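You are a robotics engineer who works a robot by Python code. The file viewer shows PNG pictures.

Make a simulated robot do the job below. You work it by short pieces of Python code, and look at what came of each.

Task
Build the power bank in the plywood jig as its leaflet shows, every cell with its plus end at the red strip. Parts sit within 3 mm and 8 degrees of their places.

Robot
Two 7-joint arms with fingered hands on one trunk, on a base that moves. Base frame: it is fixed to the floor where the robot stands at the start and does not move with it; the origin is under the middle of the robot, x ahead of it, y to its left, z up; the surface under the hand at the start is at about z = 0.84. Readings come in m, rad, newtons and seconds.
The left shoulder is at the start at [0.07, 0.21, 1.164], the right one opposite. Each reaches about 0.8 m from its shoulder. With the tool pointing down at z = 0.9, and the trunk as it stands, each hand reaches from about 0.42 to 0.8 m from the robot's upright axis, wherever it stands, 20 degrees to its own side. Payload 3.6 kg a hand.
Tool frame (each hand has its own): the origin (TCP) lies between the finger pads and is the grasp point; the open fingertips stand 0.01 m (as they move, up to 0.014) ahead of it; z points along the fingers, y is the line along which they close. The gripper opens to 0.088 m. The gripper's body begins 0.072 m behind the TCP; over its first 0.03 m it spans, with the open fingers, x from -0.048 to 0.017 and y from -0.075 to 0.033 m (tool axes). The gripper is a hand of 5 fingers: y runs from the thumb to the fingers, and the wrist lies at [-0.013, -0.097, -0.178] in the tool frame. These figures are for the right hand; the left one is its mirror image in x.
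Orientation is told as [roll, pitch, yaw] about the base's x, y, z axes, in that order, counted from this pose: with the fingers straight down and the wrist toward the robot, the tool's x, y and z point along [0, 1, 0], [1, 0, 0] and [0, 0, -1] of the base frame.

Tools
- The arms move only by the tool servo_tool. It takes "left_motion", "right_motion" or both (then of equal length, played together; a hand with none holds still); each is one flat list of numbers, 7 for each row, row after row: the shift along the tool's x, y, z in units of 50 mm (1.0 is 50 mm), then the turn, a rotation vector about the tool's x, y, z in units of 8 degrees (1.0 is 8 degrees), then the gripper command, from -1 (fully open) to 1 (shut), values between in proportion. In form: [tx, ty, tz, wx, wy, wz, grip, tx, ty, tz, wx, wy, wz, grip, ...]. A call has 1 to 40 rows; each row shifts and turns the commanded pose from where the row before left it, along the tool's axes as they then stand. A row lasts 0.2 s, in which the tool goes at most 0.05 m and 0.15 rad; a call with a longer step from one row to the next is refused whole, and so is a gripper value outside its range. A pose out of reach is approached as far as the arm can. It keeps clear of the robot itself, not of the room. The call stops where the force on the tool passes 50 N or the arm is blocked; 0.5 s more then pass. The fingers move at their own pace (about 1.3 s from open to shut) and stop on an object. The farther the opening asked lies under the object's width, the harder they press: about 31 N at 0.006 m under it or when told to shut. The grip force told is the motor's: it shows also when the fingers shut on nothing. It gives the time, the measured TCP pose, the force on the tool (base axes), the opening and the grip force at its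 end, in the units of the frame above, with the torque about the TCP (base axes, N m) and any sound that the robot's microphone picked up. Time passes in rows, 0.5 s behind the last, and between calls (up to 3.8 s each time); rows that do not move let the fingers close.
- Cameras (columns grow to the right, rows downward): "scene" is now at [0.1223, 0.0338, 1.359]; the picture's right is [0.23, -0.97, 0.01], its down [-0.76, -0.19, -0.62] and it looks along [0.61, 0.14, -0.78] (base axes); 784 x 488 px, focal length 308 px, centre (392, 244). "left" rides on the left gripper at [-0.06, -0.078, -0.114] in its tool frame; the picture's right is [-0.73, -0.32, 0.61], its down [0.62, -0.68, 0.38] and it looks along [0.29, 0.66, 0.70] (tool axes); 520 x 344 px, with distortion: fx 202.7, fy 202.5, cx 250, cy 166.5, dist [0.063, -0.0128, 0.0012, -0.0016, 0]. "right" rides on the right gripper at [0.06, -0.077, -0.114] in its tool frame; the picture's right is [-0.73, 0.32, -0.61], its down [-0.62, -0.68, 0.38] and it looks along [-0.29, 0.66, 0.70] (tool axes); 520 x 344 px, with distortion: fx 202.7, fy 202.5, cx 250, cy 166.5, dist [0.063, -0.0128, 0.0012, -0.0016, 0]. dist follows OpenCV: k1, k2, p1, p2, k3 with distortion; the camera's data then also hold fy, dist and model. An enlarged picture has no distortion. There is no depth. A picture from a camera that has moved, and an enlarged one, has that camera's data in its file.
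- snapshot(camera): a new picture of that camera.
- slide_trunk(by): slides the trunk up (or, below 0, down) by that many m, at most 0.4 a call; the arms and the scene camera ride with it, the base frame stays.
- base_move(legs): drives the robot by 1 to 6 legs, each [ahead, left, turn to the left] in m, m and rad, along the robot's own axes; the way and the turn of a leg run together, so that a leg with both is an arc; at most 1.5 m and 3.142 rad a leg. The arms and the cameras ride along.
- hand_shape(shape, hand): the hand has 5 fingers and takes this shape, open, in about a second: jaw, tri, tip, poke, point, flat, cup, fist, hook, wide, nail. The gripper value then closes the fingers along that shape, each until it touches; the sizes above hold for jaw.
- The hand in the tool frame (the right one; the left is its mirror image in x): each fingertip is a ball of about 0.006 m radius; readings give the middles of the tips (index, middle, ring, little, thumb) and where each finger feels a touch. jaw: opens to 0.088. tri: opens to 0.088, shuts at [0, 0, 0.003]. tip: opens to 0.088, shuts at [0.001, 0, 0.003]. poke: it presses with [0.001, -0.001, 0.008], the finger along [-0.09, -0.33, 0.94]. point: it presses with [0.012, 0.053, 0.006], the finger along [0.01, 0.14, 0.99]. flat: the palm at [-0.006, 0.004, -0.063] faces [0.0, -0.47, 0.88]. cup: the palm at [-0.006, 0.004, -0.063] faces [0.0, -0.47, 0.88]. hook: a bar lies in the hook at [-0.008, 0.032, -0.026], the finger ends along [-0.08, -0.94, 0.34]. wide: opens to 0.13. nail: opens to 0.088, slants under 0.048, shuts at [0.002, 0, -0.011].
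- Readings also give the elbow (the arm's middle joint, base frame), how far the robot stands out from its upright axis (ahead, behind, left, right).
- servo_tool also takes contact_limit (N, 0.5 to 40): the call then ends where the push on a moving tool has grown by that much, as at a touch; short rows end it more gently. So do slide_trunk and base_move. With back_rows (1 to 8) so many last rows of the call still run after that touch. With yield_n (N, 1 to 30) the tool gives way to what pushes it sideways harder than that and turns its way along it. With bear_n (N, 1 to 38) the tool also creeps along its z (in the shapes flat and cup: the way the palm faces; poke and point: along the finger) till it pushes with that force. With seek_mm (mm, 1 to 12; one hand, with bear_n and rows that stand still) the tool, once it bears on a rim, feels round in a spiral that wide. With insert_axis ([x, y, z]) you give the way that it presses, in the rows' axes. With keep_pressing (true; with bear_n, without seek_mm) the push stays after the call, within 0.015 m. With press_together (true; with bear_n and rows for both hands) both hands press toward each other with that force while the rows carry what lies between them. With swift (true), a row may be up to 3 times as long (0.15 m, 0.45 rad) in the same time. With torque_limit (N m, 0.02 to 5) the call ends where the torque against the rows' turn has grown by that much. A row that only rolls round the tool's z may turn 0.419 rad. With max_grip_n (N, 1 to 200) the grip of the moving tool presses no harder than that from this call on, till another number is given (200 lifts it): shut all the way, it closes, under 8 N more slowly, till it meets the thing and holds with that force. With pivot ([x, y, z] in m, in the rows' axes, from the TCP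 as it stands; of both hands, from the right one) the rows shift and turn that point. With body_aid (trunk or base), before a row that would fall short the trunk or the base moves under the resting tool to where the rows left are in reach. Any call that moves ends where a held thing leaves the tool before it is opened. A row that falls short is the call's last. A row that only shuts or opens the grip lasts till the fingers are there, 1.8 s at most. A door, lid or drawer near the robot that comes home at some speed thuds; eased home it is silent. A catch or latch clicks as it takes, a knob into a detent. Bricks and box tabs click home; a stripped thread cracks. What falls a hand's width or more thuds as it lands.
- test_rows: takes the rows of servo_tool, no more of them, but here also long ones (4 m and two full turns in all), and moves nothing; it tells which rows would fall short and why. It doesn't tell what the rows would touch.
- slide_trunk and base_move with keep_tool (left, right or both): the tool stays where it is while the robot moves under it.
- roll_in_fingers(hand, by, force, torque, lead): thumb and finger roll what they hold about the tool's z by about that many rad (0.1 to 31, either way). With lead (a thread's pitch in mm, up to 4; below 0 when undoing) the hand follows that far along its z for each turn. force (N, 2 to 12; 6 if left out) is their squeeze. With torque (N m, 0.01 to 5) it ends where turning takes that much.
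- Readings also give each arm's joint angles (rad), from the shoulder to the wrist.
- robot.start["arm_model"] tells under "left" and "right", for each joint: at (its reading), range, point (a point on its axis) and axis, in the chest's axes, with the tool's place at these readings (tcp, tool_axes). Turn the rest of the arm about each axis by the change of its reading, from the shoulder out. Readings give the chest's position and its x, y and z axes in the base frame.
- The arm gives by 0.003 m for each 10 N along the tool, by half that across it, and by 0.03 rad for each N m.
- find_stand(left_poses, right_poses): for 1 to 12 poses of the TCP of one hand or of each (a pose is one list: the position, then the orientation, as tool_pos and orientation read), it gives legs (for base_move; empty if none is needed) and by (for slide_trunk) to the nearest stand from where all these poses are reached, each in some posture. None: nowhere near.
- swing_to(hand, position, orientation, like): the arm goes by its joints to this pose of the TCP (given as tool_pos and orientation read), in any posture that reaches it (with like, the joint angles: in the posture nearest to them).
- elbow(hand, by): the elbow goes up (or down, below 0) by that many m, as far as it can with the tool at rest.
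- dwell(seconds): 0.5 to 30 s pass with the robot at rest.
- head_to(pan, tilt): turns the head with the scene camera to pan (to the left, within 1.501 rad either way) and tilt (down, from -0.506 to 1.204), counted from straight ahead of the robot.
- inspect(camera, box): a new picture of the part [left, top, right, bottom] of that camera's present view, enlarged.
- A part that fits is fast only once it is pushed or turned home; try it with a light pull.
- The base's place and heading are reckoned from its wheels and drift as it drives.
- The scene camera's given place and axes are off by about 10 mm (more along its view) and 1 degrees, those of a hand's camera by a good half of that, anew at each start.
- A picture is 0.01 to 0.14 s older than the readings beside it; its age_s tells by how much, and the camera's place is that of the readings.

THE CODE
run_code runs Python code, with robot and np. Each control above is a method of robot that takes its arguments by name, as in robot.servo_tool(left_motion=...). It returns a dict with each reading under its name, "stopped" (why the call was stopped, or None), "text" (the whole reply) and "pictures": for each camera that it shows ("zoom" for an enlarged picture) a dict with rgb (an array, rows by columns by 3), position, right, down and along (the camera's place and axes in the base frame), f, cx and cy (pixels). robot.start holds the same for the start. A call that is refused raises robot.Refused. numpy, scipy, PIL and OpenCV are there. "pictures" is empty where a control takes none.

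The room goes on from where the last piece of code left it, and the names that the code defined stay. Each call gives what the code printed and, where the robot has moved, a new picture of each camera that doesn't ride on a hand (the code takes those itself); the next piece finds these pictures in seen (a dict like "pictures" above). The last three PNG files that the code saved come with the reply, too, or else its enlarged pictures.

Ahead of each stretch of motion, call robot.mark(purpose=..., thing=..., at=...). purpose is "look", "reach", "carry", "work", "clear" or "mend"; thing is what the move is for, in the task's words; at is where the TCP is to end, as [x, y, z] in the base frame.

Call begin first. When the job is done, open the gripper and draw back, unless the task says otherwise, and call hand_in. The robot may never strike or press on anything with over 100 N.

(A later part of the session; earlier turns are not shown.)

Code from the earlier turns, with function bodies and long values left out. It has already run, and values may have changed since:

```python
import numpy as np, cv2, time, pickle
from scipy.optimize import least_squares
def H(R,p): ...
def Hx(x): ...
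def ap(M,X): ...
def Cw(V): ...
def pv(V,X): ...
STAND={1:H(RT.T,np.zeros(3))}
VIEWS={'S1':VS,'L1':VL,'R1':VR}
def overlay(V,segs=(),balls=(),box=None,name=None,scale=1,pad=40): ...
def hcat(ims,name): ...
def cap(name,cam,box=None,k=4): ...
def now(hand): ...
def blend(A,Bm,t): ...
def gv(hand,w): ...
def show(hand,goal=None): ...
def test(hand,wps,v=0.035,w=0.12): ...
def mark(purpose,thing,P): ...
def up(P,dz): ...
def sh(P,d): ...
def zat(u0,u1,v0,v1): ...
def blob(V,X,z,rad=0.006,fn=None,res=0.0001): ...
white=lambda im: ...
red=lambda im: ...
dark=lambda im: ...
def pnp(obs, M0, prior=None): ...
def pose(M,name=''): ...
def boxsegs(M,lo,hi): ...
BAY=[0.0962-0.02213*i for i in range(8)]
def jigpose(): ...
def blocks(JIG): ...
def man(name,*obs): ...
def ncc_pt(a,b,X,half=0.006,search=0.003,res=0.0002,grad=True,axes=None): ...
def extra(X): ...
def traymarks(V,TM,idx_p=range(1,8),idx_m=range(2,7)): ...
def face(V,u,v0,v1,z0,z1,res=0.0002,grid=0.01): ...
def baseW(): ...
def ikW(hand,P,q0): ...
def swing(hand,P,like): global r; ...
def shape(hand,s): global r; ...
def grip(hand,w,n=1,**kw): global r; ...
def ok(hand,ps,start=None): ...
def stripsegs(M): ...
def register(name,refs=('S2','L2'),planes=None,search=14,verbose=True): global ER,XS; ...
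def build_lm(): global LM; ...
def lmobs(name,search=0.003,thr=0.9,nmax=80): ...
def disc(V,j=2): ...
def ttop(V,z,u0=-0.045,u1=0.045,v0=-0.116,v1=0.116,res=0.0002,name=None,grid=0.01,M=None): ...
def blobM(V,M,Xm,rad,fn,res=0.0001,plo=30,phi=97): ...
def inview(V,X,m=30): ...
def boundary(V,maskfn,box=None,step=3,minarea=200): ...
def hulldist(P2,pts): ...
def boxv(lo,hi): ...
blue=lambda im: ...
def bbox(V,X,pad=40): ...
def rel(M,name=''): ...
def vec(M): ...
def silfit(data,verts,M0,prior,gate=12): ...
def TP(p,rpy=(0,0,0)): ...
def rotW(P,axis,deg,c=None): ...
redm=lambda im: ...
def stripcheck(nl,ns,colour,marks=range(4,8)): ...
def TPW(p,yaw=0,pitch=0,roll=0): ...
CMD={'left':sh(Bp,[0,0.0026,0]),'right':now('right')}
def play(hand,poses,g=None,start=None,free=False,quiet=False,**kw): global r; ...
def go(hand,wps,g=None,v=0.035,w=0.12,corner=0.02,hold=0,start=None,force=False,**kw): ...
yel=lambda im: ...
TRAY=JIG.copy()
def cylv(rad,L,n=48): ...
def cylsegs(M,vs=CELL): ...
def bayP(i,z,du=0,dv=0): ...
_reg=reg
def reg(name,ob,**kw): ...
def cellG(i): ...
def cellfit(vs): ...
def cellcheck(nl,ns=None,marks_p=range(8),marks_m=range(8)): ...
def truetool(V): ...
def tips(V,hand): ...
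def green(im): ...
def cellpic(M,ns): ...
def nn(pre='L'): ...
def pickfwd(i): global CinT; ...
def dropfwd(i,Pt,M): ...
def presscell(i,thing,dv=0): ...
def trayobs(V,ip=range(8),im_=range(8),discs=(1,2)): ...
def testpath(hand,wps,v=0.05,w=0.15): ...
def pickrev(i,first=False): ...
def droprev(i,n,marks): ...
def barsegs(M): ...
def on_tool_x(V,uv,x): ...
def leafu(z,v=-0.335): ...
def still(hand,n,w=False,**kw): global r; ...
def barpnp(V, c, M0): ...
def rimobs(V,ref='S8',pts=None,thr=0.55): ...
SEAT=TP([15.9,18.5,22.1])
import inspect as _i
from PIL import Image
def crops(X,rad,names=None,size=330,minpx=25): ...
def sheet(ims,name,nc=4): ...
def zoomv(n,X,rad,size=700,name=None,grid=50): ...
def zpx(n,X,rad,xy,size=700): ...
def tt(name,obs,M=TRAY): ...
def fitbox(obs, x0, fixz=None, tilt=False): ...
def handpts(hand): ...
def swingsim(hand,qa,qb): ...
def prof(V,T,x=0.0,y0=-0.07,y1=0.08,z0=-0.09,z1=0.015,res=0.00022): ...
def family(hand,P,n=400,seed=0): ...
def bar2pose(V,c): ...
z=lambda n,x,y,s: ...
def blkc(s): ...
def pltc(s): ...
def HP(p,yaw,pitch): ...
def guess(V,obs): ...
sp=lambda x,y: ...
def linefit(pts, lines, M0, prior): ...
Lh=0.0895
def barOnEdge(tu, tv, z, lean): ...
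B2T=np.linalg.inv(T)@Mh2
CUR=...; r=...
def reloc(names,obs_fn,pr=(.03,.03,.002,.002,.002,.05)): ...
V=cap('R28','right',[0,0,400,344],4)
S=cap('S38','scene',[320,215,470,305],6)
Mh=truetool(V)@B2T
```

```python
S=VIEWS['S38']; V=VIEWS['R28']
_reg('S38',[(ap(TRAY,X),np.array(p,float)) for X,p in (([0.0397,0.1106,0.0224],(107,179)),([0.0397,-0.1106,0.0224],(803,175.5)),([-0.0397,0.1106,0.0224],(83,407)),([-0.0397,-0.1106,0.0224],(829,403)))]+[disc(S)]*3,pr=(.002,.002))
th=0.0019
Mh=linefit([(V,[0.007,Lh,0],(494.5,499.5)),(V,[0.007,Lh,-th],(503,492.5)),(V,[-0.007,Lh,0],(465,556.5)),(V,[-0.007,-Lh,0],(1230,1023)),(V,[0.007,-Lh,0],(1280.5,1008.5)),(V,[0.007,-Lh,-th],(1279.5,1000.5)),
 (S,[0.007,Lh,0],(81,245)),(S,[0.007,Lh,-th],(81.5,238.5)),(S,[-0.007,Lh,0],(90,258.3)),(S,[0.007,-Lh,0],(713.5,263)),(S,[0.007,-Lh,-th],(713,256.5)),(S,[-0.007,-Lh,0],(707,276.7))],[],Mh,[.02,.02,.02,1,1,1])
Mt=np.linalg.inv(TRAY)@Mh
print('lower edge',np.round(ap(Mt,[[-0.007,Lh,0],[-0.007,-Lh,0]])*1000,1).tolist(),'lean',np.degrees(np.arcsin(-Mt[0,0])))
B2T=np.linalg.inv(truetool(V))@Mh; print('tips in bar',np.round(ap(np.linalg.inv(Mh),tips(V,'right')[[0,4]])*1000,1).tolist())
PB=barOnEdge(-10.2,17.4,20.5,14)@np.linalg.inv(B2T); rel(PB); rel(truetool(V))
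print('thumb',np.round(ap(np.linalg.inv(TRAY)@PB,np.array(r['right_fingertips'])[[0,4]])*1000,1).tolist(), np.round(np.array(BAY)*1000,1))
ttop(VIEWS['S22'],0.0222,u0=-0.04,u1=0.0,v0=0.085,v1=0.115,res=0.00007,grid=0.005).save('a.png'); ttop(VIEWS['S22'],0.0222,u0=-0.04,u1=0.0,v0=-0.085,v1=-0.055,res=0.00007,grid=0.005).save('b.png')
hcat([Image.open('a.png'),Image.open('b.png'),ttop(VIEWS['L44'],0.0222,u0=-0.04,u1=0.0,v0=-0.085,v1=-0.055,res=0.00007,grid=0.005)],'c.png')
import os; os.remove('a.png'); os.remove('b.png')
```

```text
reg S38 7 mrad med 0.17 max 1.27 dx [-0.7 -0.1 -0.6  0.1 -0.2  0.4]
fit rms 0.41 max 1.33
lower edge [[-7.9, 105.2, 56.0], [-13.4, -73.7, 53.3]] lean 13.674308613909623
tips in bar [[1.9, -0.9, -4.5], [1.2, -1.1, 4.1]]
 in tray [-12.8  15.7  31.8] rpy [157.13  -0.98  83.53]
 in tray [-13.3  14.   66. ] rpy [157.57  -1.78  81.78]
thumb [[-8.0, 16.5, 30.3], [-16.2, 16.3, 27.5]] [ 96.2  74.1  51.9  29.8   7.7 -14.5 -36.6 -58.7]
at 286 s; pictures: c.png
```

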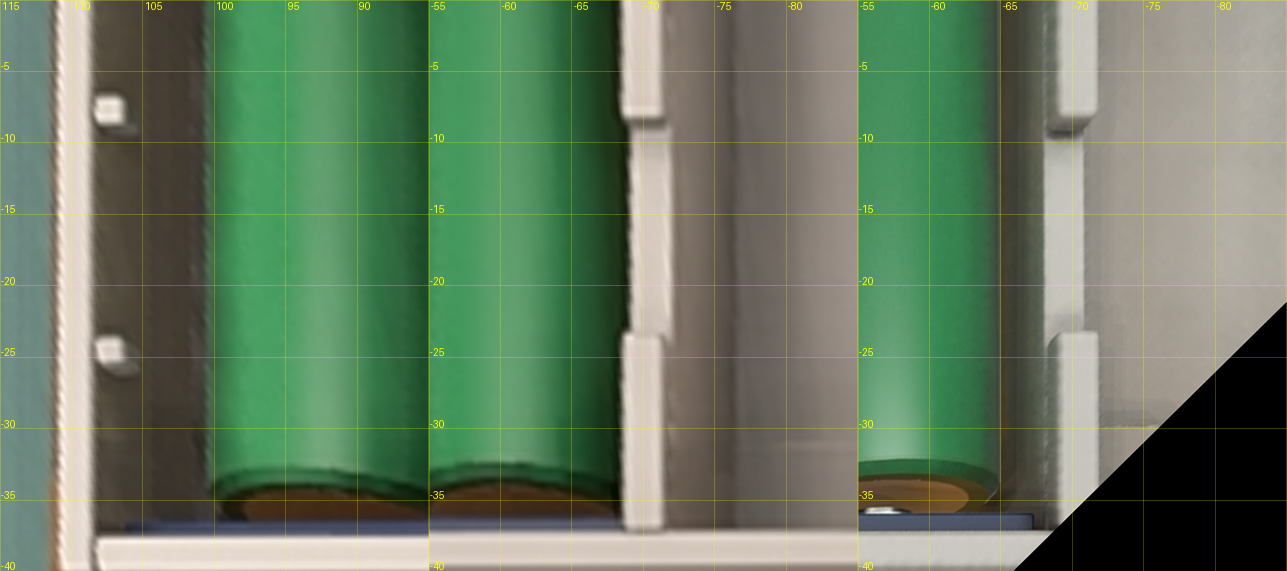

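```python
PB=barOnEdge(-10.4,17.7,20.5,14)@np.linalg.inv(B2T)
CMD['right']=blend(truetool(V),CMD['right'],0.15)
mark('carry','black bar 2',PB)
go('right',[up(PB,0.02),up(PB,0.004)],v=0.012,corner=0.01)
def both_pics(sbox=[320,215,470,305],rbox=[60,60,400,300],kr=4):
    n=nn('R'); V=cap(n,'right',rbox,kr); reg(n,lmobs(n)); m=nn('S'); S=cap(m,'scene',sbox,6); reg(m,lmobs(m)+[disc(S)]*5); print(n,m); return V,S
V=cap('R29','right',[0,0,400,344],4); reg('R29',lmobs('R29')); S=cap('S39','scene',[320,215,470,305],6); reg('S39',lmobs('S39')+[disc(S)]*5)
Mh=truetool(V)@B2T; rel(truetool(V)); Mt=np.linalg.inv(TRAY)@Mh
print('lower edge',np.round(ap(Mt,[[-0.007,Lh,0],[-0.007,-Lh,0]])*1000,1).tolist())
def bsegs(M): return boxsegs(M,[-0.007,-Lh,-th],[0.007,Lh,0])
rim=boxsegs(TRAY,[-0.0397,-0.1106,0.0223],[0.0397,0.1106,0.0224])
overlay(V,bsegs(Mh)+rim,name='a.png',scale=1.2); overlay(S,bsegs(Mh)+rim,name='b.png',scale=1.8)
```

```text
right at [ 335.4 -333.5  886.5] rpy [  1.  -23.2  -6.9] w 0.1 f 9.0 F [-0.3  0.1 -0.1] err [-0.1  2.7 -0. ] mm [-0.07 -0.34  0.09] deg | stopped: None
    right_touch: [[0.0016, 0.0008, 0.003], -, -, -, [0.001, -0.0013, 0.003]]
    right joints allow a turn about the tool's z of: [0.0, -4.712]
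reg R29 124 mrad med 0.37 max 9.26 dx [ 0.9  0.1 -0.3  2.8  1.   0.8]
reg S39 6 mrad med 0.05 max 0.46 dx [-0.  -0.   0.   0.  -0.1 -0. ]
 in tray [-12.4  17.4  36.5] rpy [156.71  -1.11  83.72]
lower edge [[-10.0, 108.6, 25.3], [-9.4, -70.4, 25.1]]
at 289 s; pictures: scene, a.png, b.png
```

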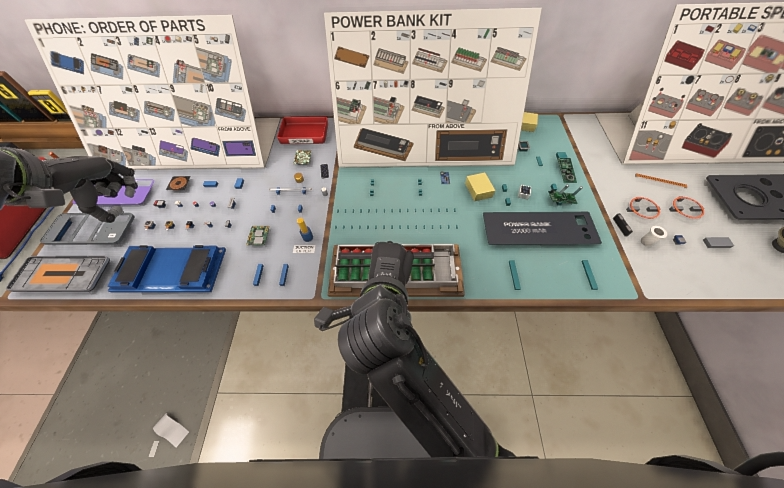

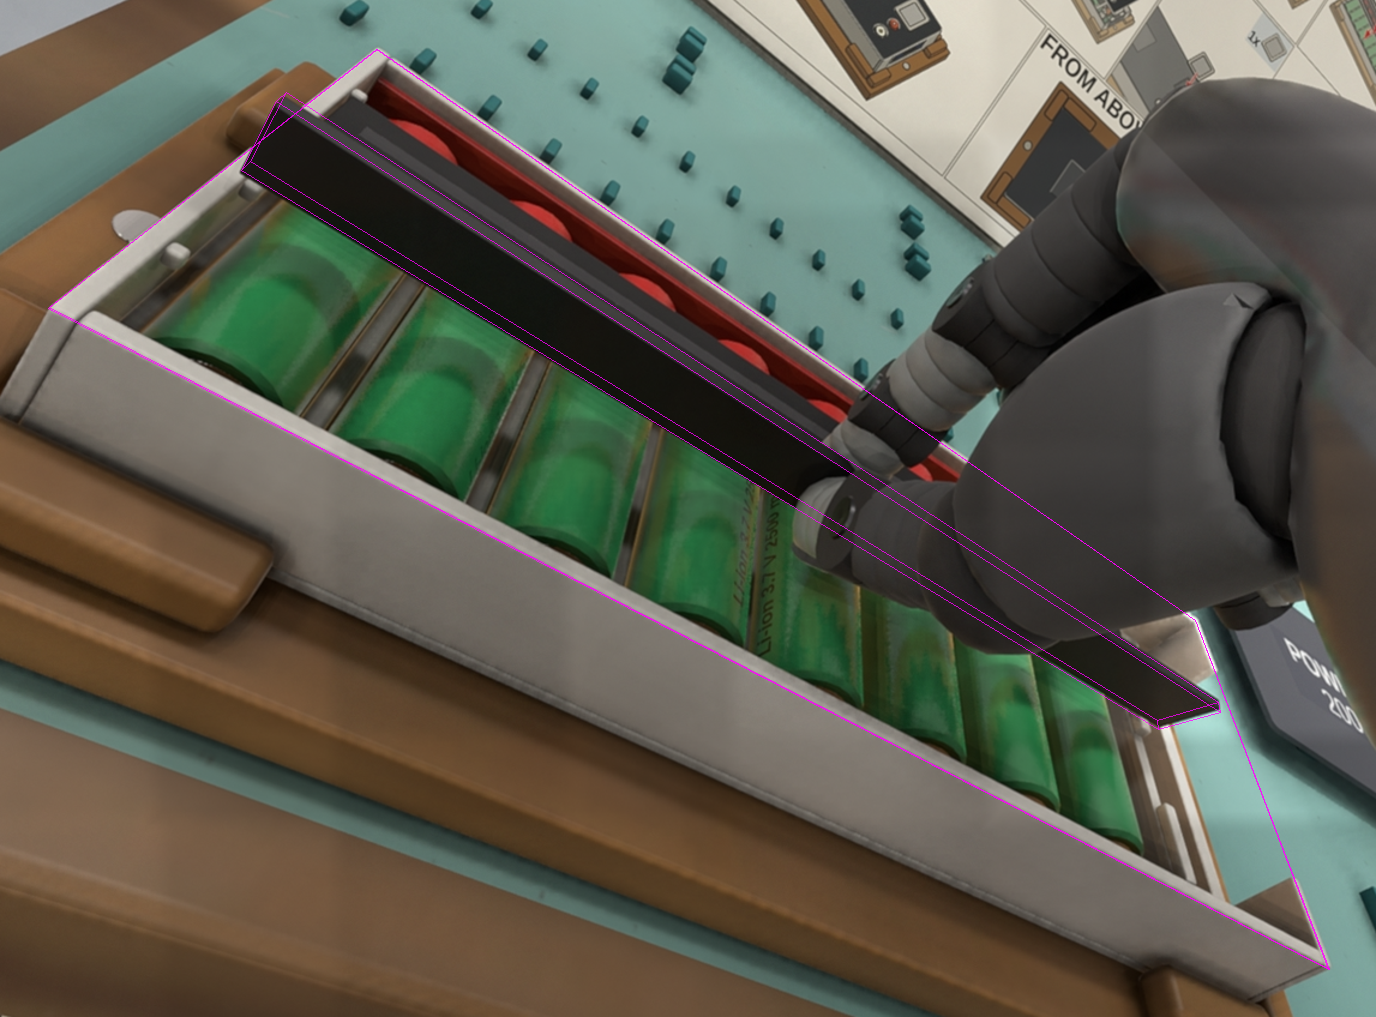

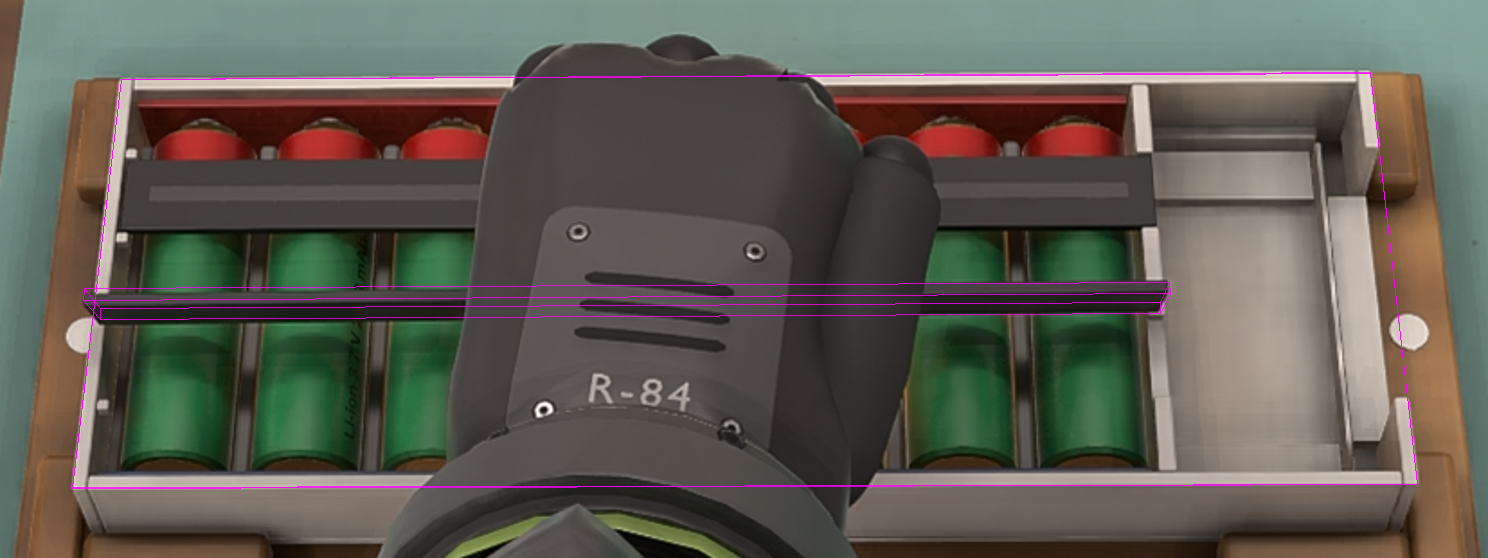

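```python
CMD['right']=truetool(V); T=CMD['right'].copy()
d=TRAY[:3,:3]@np.array([-0.0005,-0.0015,0])
play('right',[up(sh(T,d),-0.0012),up(sh(T,d),-0.003),up(sh(T,d),-0.0045),up(sh(T,d),-0.0055)],contact_limit=1.5)
V=cap('R30','right',[0,0,400,344],4); reg('R30',lmobs('R30')); S=cap('S40','scene',[320,215,470,305],6); reg('S40',lmobs('S40')+[disc(S)]*5)
Mh=truetool(V)@B2T; rel(truetool(V)); Mt=np.linalg.inv(TRAY)@Mh
print('lower edge',np.round(ap(Mt,[[-0.007,Lh,0],[-0.007,-Lh,0]])*1000,1).tolist())
overlay(V,bsegs(Mh)+rim,name='a.png',scale=1.2); overlay(S,rim,name='b.png',scale=1.8)
```

```text
right at [ 333.8 -335.3  881.2] rpy [  1.  -23.2  -6.9] w 0.1 f 8.6 F [0.  0.4 1.4] err [-1.9  1.  -0.5] mm [-0.15  0.09 -0.09] deg | stopped: None
    right_touch: [[0.001, 0.001, 0.003], -, -, -, [0.001, -0.0013, 0.0033]]
    right joints allow a turn about the tool's z of: [0.175, -4.712]
reg R30 136 mrad med 0.35 max 9.17 dx [ 0.1  0.5 -0.1  1.7 -0.6  1.1]
reg S40 6 mrad med 0.05 max 0.46 dx [-0.  -0.   0.   0.1 -0.2 -0. ]
 in tray [-13.5  17.   31.6] rpy [156.7   -1.11  83.71]
lower edge [[-11.1, 108.2, 20.4], [-10.6, -70.8, 20.2]]
at 290 s; pictures: scene, a.png, b.png
```

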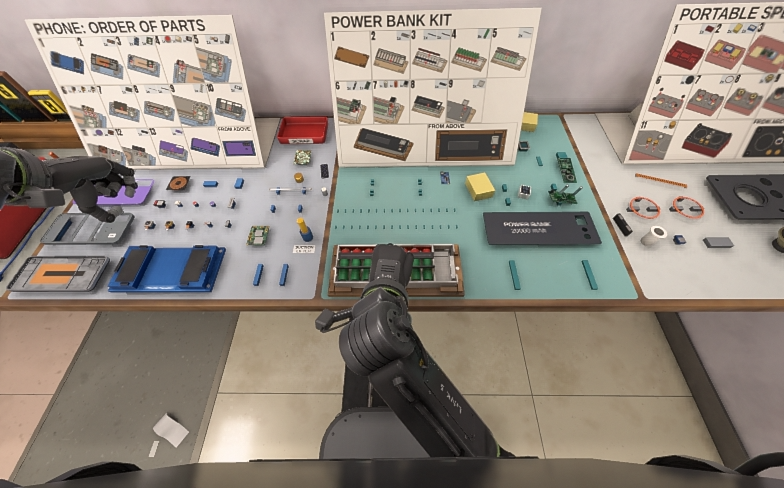

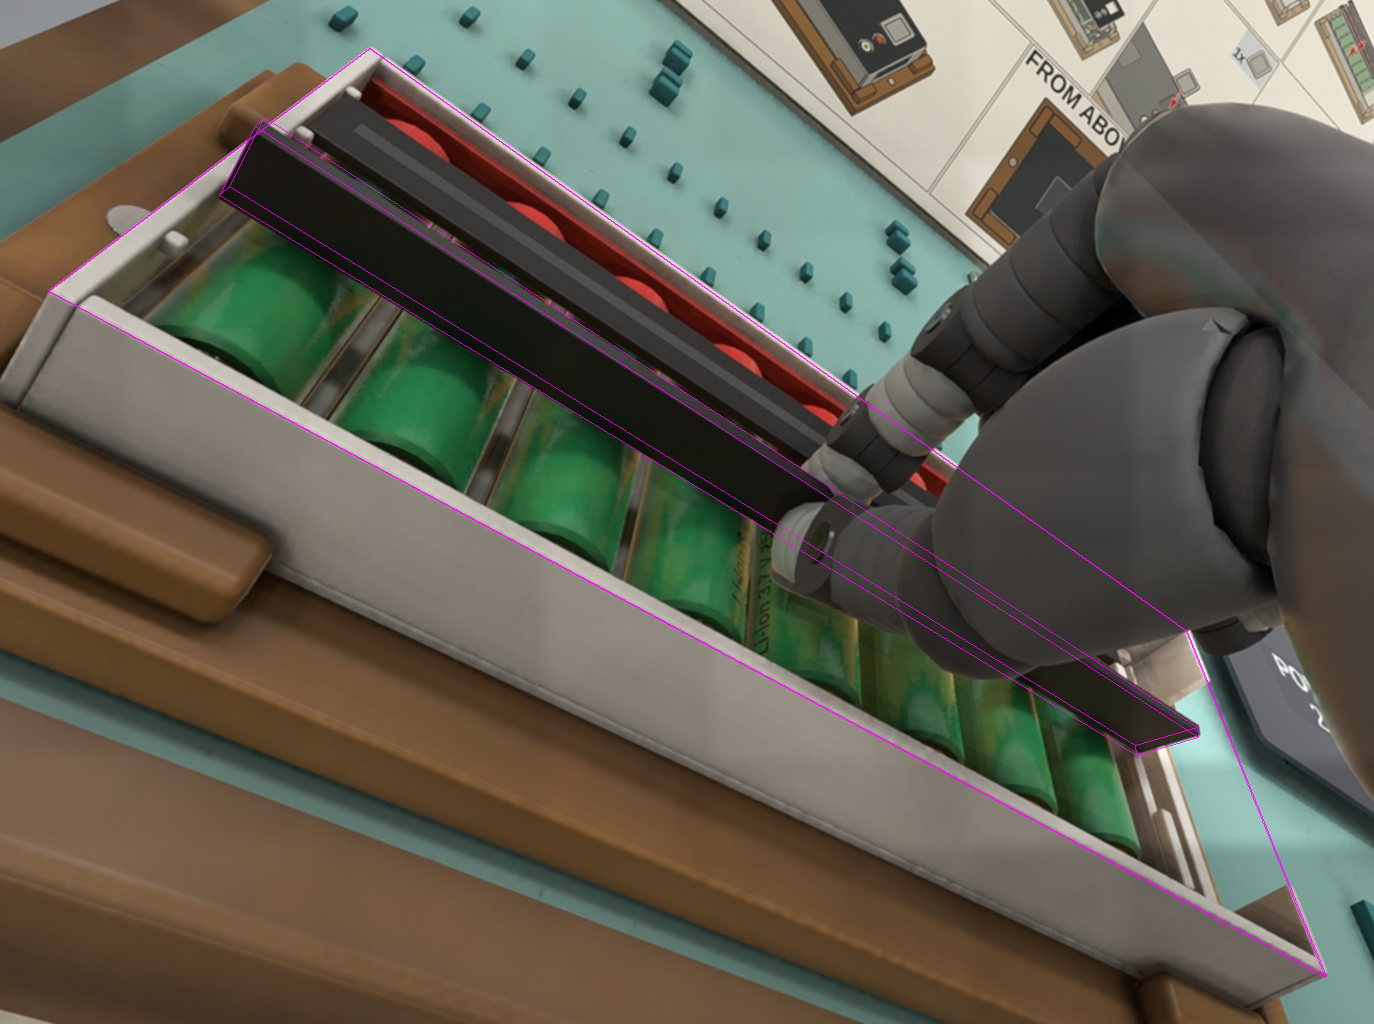

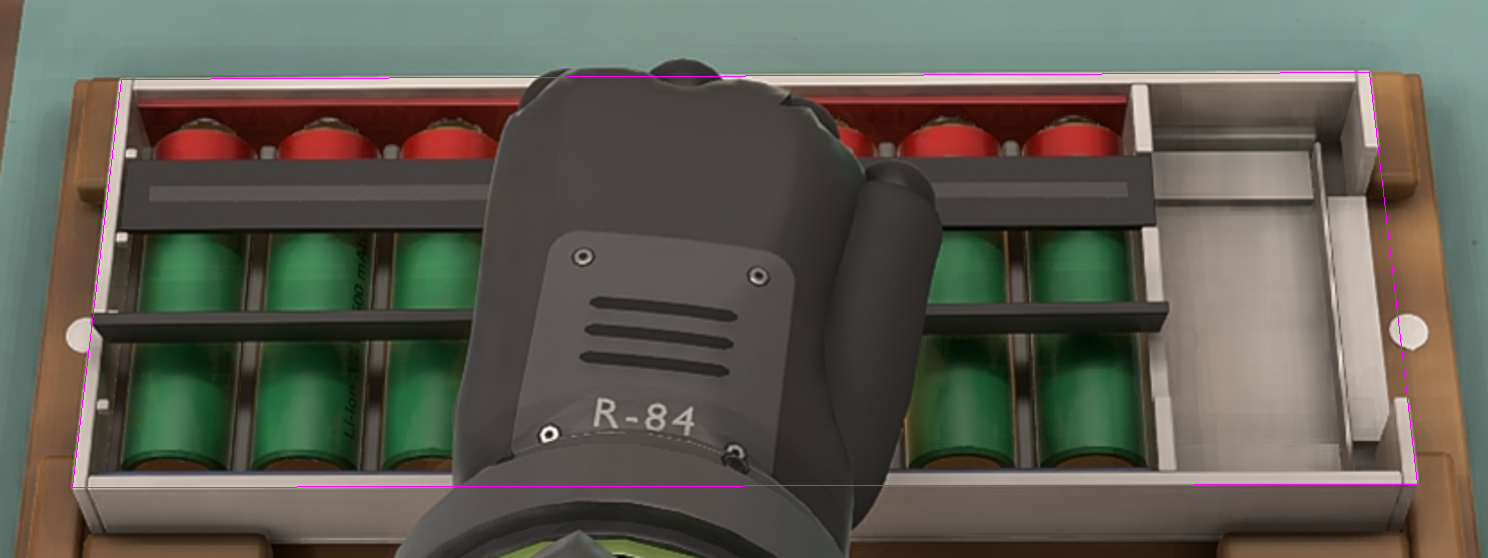

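```python
T=truetool(V); CMD['right']=T.copy()
P=sh(T,TRAY[:3,:3]@np.array([0.0012,-0.0008,0.0003]))
play('right',[P,P],contact_limit=2)
grip('right',0.007)
mark('clear','black bar 2',up(P,0.016))
play('right',[up(P,0.002),up(P,0.004),up(P,0.007),up(P,0.011),up(P,0.015),up(P,0.016)],[gv('right',w) for w in (0.018,0.03,0.036,0.036,0.036,0.036)])
V=cap('R31','right',[0,0,400,344],4); reg('R31',lmobs('R31')); S=cap('S41','scene',[320,215,470,305],6); reg('S41',lmobs('S41')+[disc(S)]*5)
SEAT2=TP([-16.0,18.6,22.3]); rel(truetool(V))
overlay(V,bsegs(SEAT2)+rim,name='a.png',scale=1.2); overlay(S,rim,name='b.png',scale=1.8)
```

```text
right at [ 332.9 -335.1  882.4] rpy [  1.  -23.2  -6.9] w 0.1 f 9.0 F [ 0.6 -0.9  0.6] err [-3.3  0.9 -0.2] mm [-0.15  0.1  -0.08] deg | stopped: stopped in row 2 (right hand): the force on the tool changed by as much as was asked; the commanded pose now lies on the row's line, as far along as the tool got
    right_touch: [[0.0008, 0.0009, 0.0033], -, -, -, [0.0008, -0.0008, 0.003]]
    right joints allow a turn about the tool's z of: [0.175, -4.712]
    stopped in row 2 (right hand): the force on the tool changed by as much as was asked; the commanded pose now lies on the row's line, as far along as the tool got
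right at [ 332.8 -334.8  882.7] rpy [  1.  -23.2  -6.9] w 6.9 f 0.0 F [ 0.2  0.4 -0.1] | stopped: None
    right joints allow a turn about the tool's z of: [0.175, -4.712]
    tips [[1.6, 9.8, 3.9], [-7.0, -3.7, -42.9], [-20.1, -5.0, -49.0], [-31.2, -7.1, -52.6], [0.4, -9.2, 2.9]]
right at [ 335.1 -336.4  900.3] rpy [  1.2 -23.1  -6.9] w 35.9 f 0.2 F [0.5 0.2 0.5] err [-1.1 -0.4  1.7] mm [-0.03  0.2   0.02] deg | stopped: None
    right joints allow a turn about the tool's z of: [0.0, -4.712]
reg R31 93 mrad med 0.32 max 6.20 dx [ 0.3  1.4  1.2  1.2  0.6 -0.5]
reg S41 6 mrad med 0.05 max 0.47 dx [-0.  -0.   0.   0.1 -0.2 -0. ]
 in tray [-12.   16.7  50. ] rpy [156.66  -1.15  83.69]
at 294 s; pictures: scene, a.png, b.png
```

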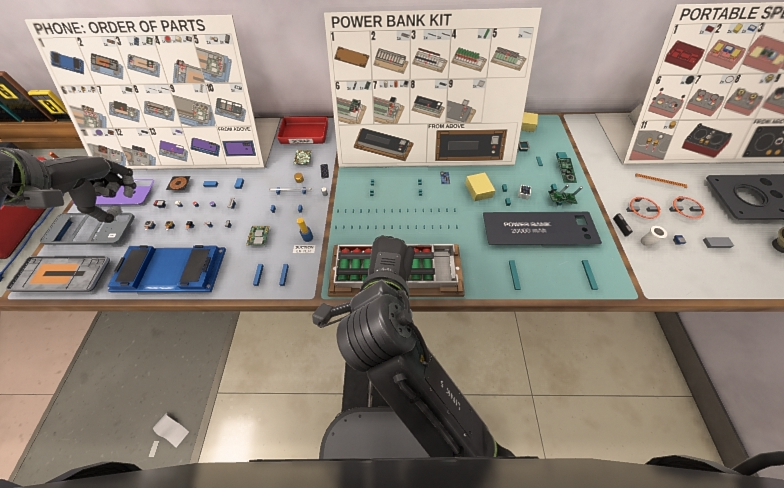

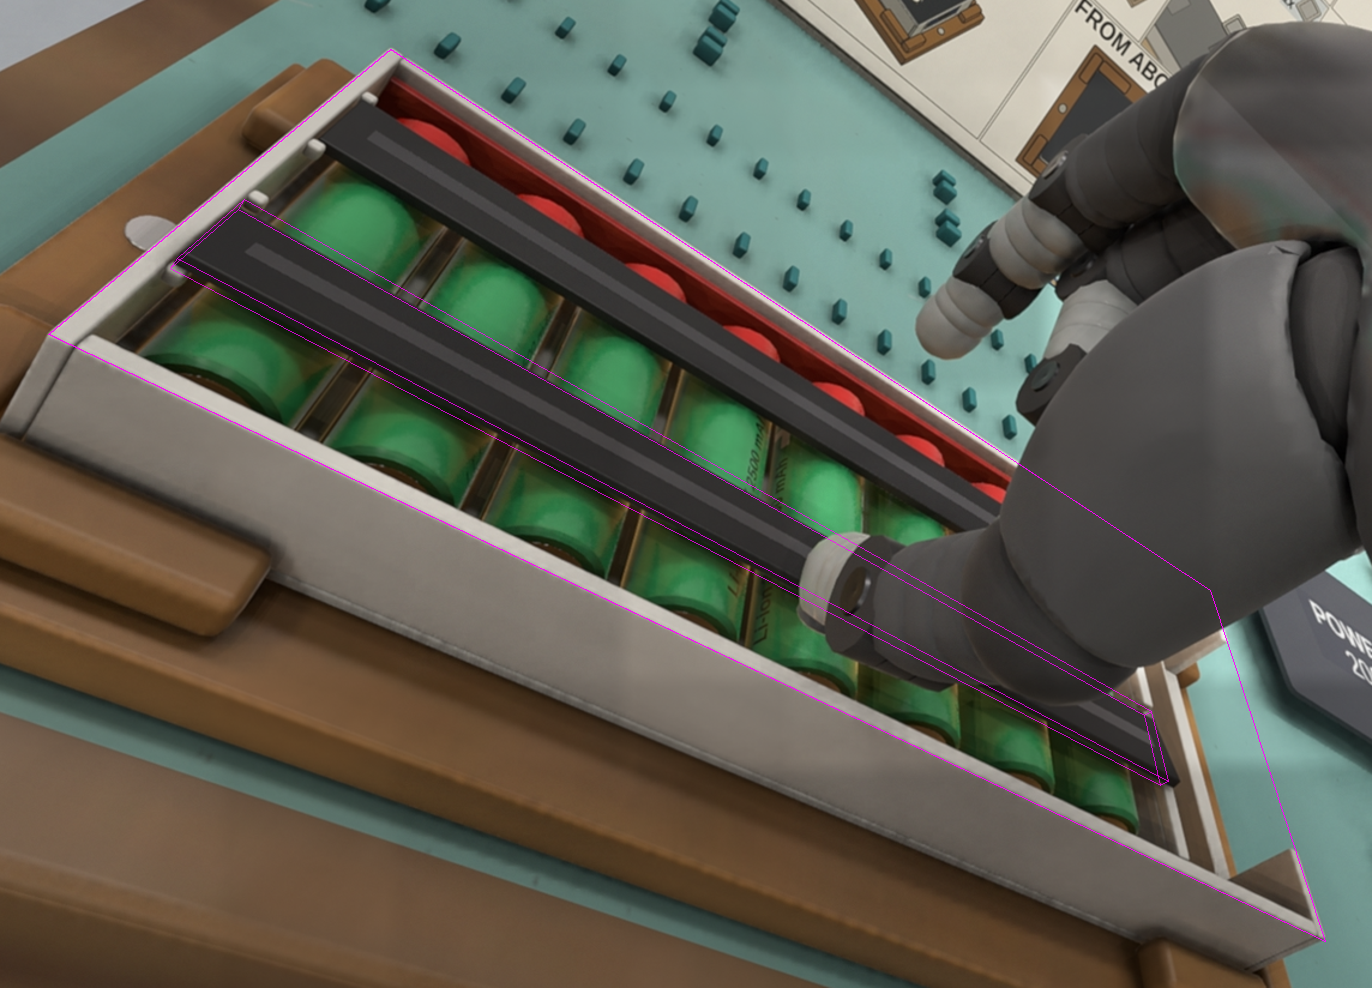

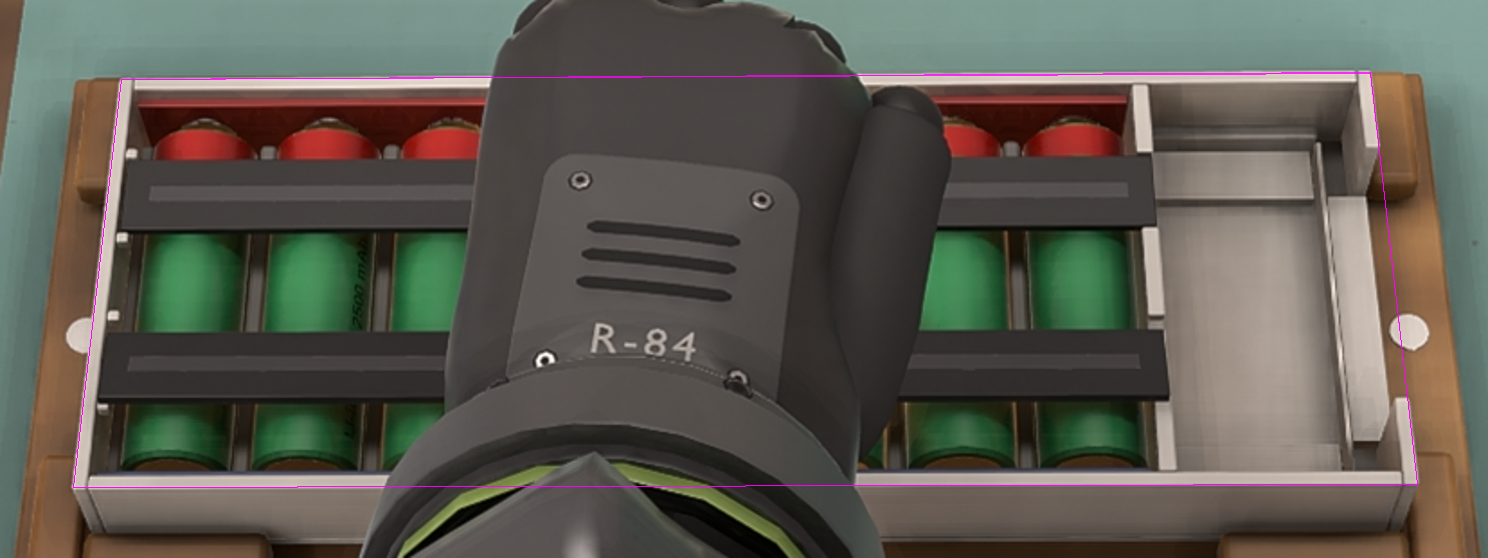

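```python
T=truetool(V); CMD['right']=T.copy(); tb=np.array(r['right_fingertips'][4]); print(tb)
def tipat(T,tip,p_tray):
    Q=T.copy(); Q[:3,3]=ap(TRAY,np.array(p_tray)/1000)-T[:3,:3]@tip; return Q
mark('work','black bar 2',tipat(T,tb,[-16,18.6,28]))
go('right',[tipat(T,tb,[-19,18.6,38]),tipat(T,tb,[-19,18.6,33])],v=0.01,corner=0.004)
play('right',[tipat(T,tb,[-19,18.6,z_]) for z_ in (31.5,30,28.5,27)],contact_limit=1.5)
rel(now('right')@H(np.eye(3),tb))
P=CMD['right'].copy(); d=TRAY[:3,:3]
play('right',[sh(P,d@np.array([x,0,z_])) for x,z_ in ((0.0015,-0.0003),(0.003,-0.001),(0.004,-0.0018),(0.004,-0.0025))],contact_limit=5)
V=cap('R32','right',[0,0,400,344],4); reg('R32',lmobs('R32')); S=cap('S42','scene',[320,215,470,305],6); reg('S42',lmobs('S42')+[disc(S)]*5)
rel(truetool(V)@H(np.eye(3),tb))
overlay(V,bsegs(SEAT2)+rim,name='a.png',scale=1.2); overlay(S,rim,name='b.png',scale=1.8)
```

```text
[-0.0001 -0.0236  0.0019]
right at [ 347.6 -333.8  893.8] rpy [  1.2 -23.2  -6.9] w 35.9 f 0.0 F [-0.   0.3  0.7] err [-2.7  2.3 -1. ] mm [-0.07  0.19  0.05] deg | stopped: None
    right joints allow a turn about the tool's z of: [0.0, -4.887]
right at [ 348.1 -334.9  898.1] rpy [  1.2 -23.2  -6.9] w 35.1 f 0.0 F [-0.1  0.3 -0.2] err [-2.3  1.2  9.3] mm [-0.07  0.19  0.05] deg | stopped: stopped in row 2 (right hand): the force on the tool changed by as much as was asked; the commanded pose now lies on the row's line, as far along as the tool got
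    right joints allow a turn about the tool's z of: [0.0, -4.887]
    stopped in row 2 (right hand): the force on the tool changed by as much as was asked; the commanded pose now lies on the row's line, as far along as the tool got
 in tray [-21.3  19.8  36.4] rpy [156.84  -1.06  83.73]
right at [ 351.8 -334.8  895.4] rpy [  1.3 -23.3  -6.8] w 36.7 f 0.0 F [0.2 0.9 0.1] err [-2.6  1.3  3.1] mm [0.02 0.06 0.15] deg | stopped: None
    right joints allow a turn about the tool's z of: [0.175, -4.887]
reg R32 86 mrad med 0.39 max 9.03 dx [0.9 0.8 0.  1.4 0.5 0.2]
reg S42 6 mrad med 0.05 max 0.49 dx [-0.   0.   0.  -0.  -0.1  0. ]
 in tray [-16.5  18.3  33.1] rpy [156.62  -1.12  83.79]
at 298 s; pictures: scene, a.png, b.png
```

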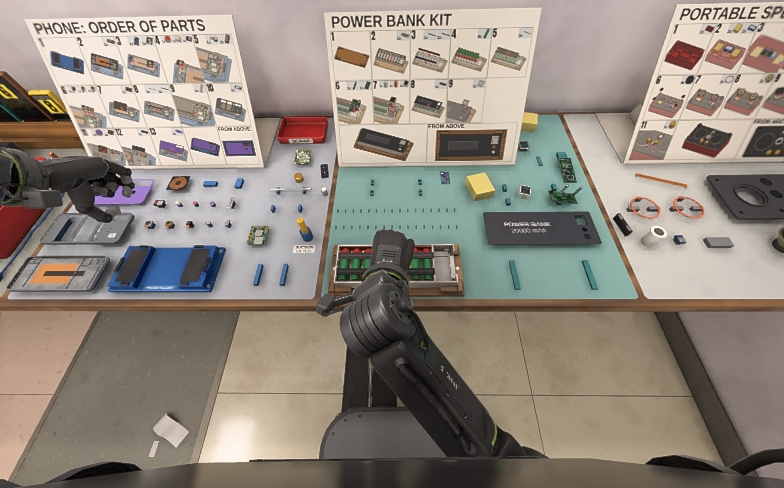

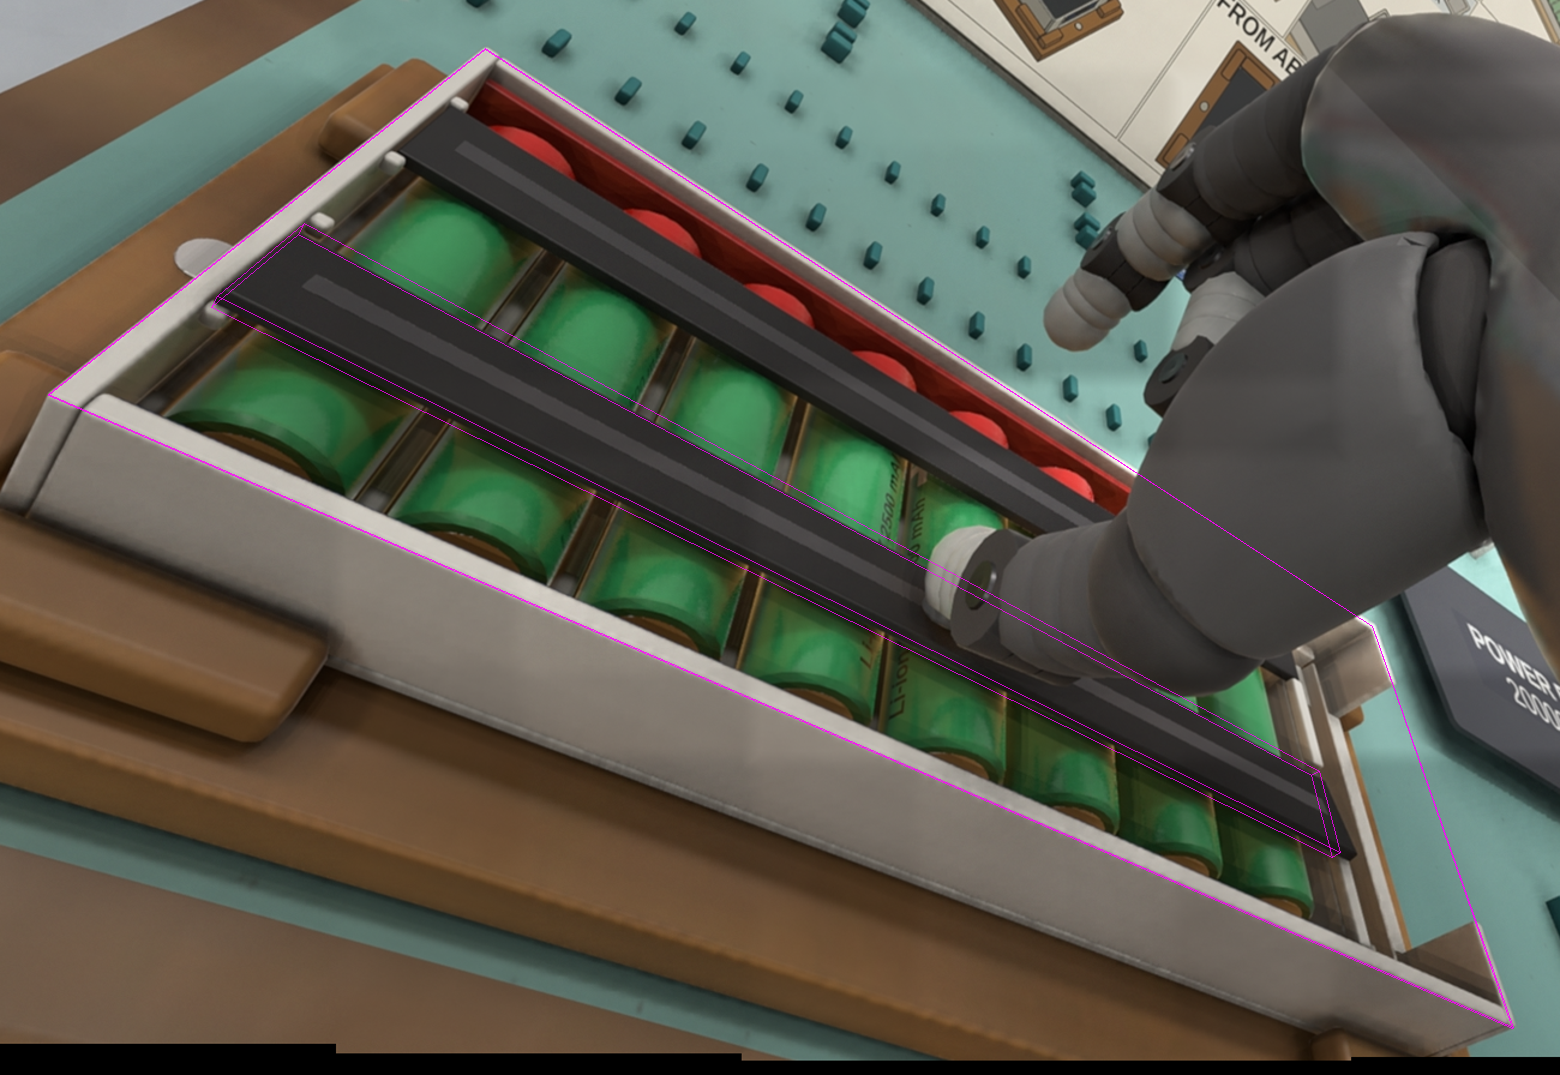

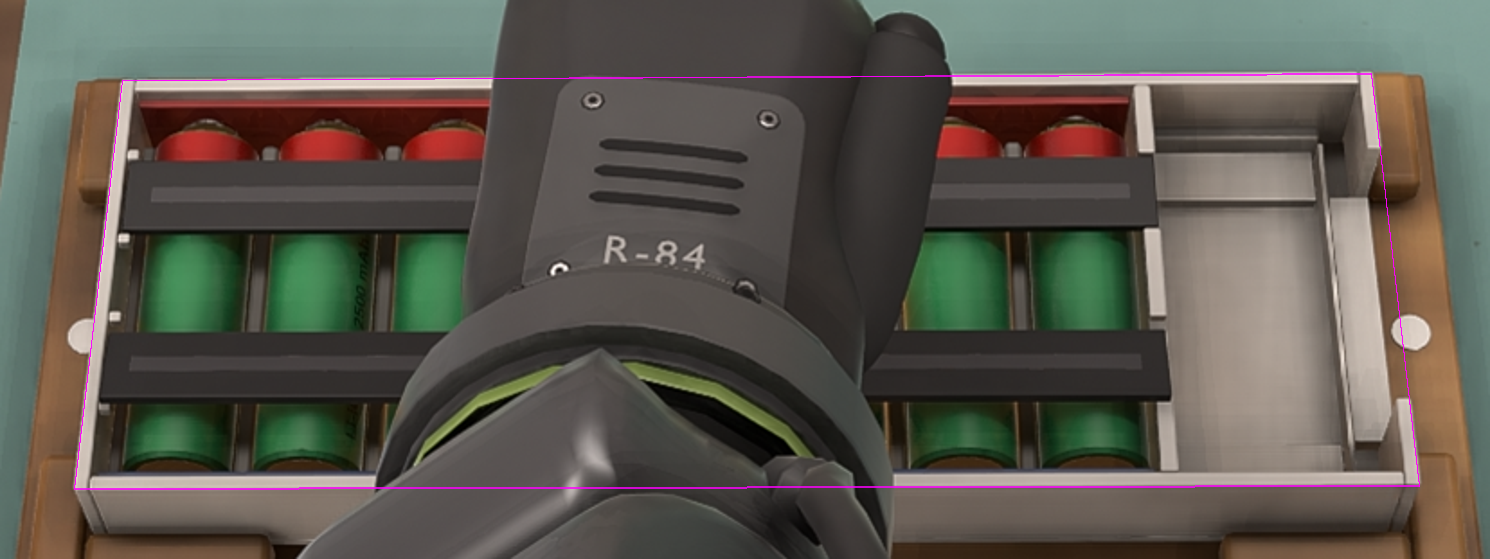

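```python
CMD['right']=truetool(V); P=CMD['right'].copy()
play('right',[sh(P,d@np.array([x,0,z_])) for x,z_ in ((-0.001,-0.002),(-0.001,-0.003),(-0.001,-0.003),(-0.001,-0.003),(0.0005,-0.003),(0.002,-0.003),(0.003,-0.003),(0.003,-0.003))],bear_n=2)
V=cap('R33','right',[0,0,400,344],4); reg('R33',lmobs('R33')); S=cap('S43','scene',[320,215,470,305],6); reg('S43',lmobs('S43')+[disc(S)]*5)
rel(truetool(V)@H(np.eye(3),r['right_fingertips'][4]))
overlay(V,bsegs(SEAT2)+rim,name='a.png',scale=1.2); overlay(S,rim,name='b.png',scale=1.8)
```

```text
right at [ 354.6 -334.9  894.3] rpy [  1.3 -23.3  -6.8] w 36.8 f 0.0 F [ 0.4 -0.7  3.7] err [-1.2  1.5  2.4] mm [0.06 0.1  0.05] deg | stopped: None
    right_touch: [-, -, -, -, [0.0036, -0.0282, 0.0104]]
    right joints allow a turn about the tool's z of: [0.0, -4.887]
reg R33 85 mrad med 0.39 max 7.85 dx [ 0.7  0.3  0.1 -0.1 -1.  -0.1]
reg S43 6 mrad med 0.05 max 0.48 dx [-0.  -0.1  0.   0.2 -0.1 -0. ]
 in tray [-15.5  19.   30.8] rpy [156.62  -1.14  83.79]
at 300 s; pictures: scene, a.png, b.png
```

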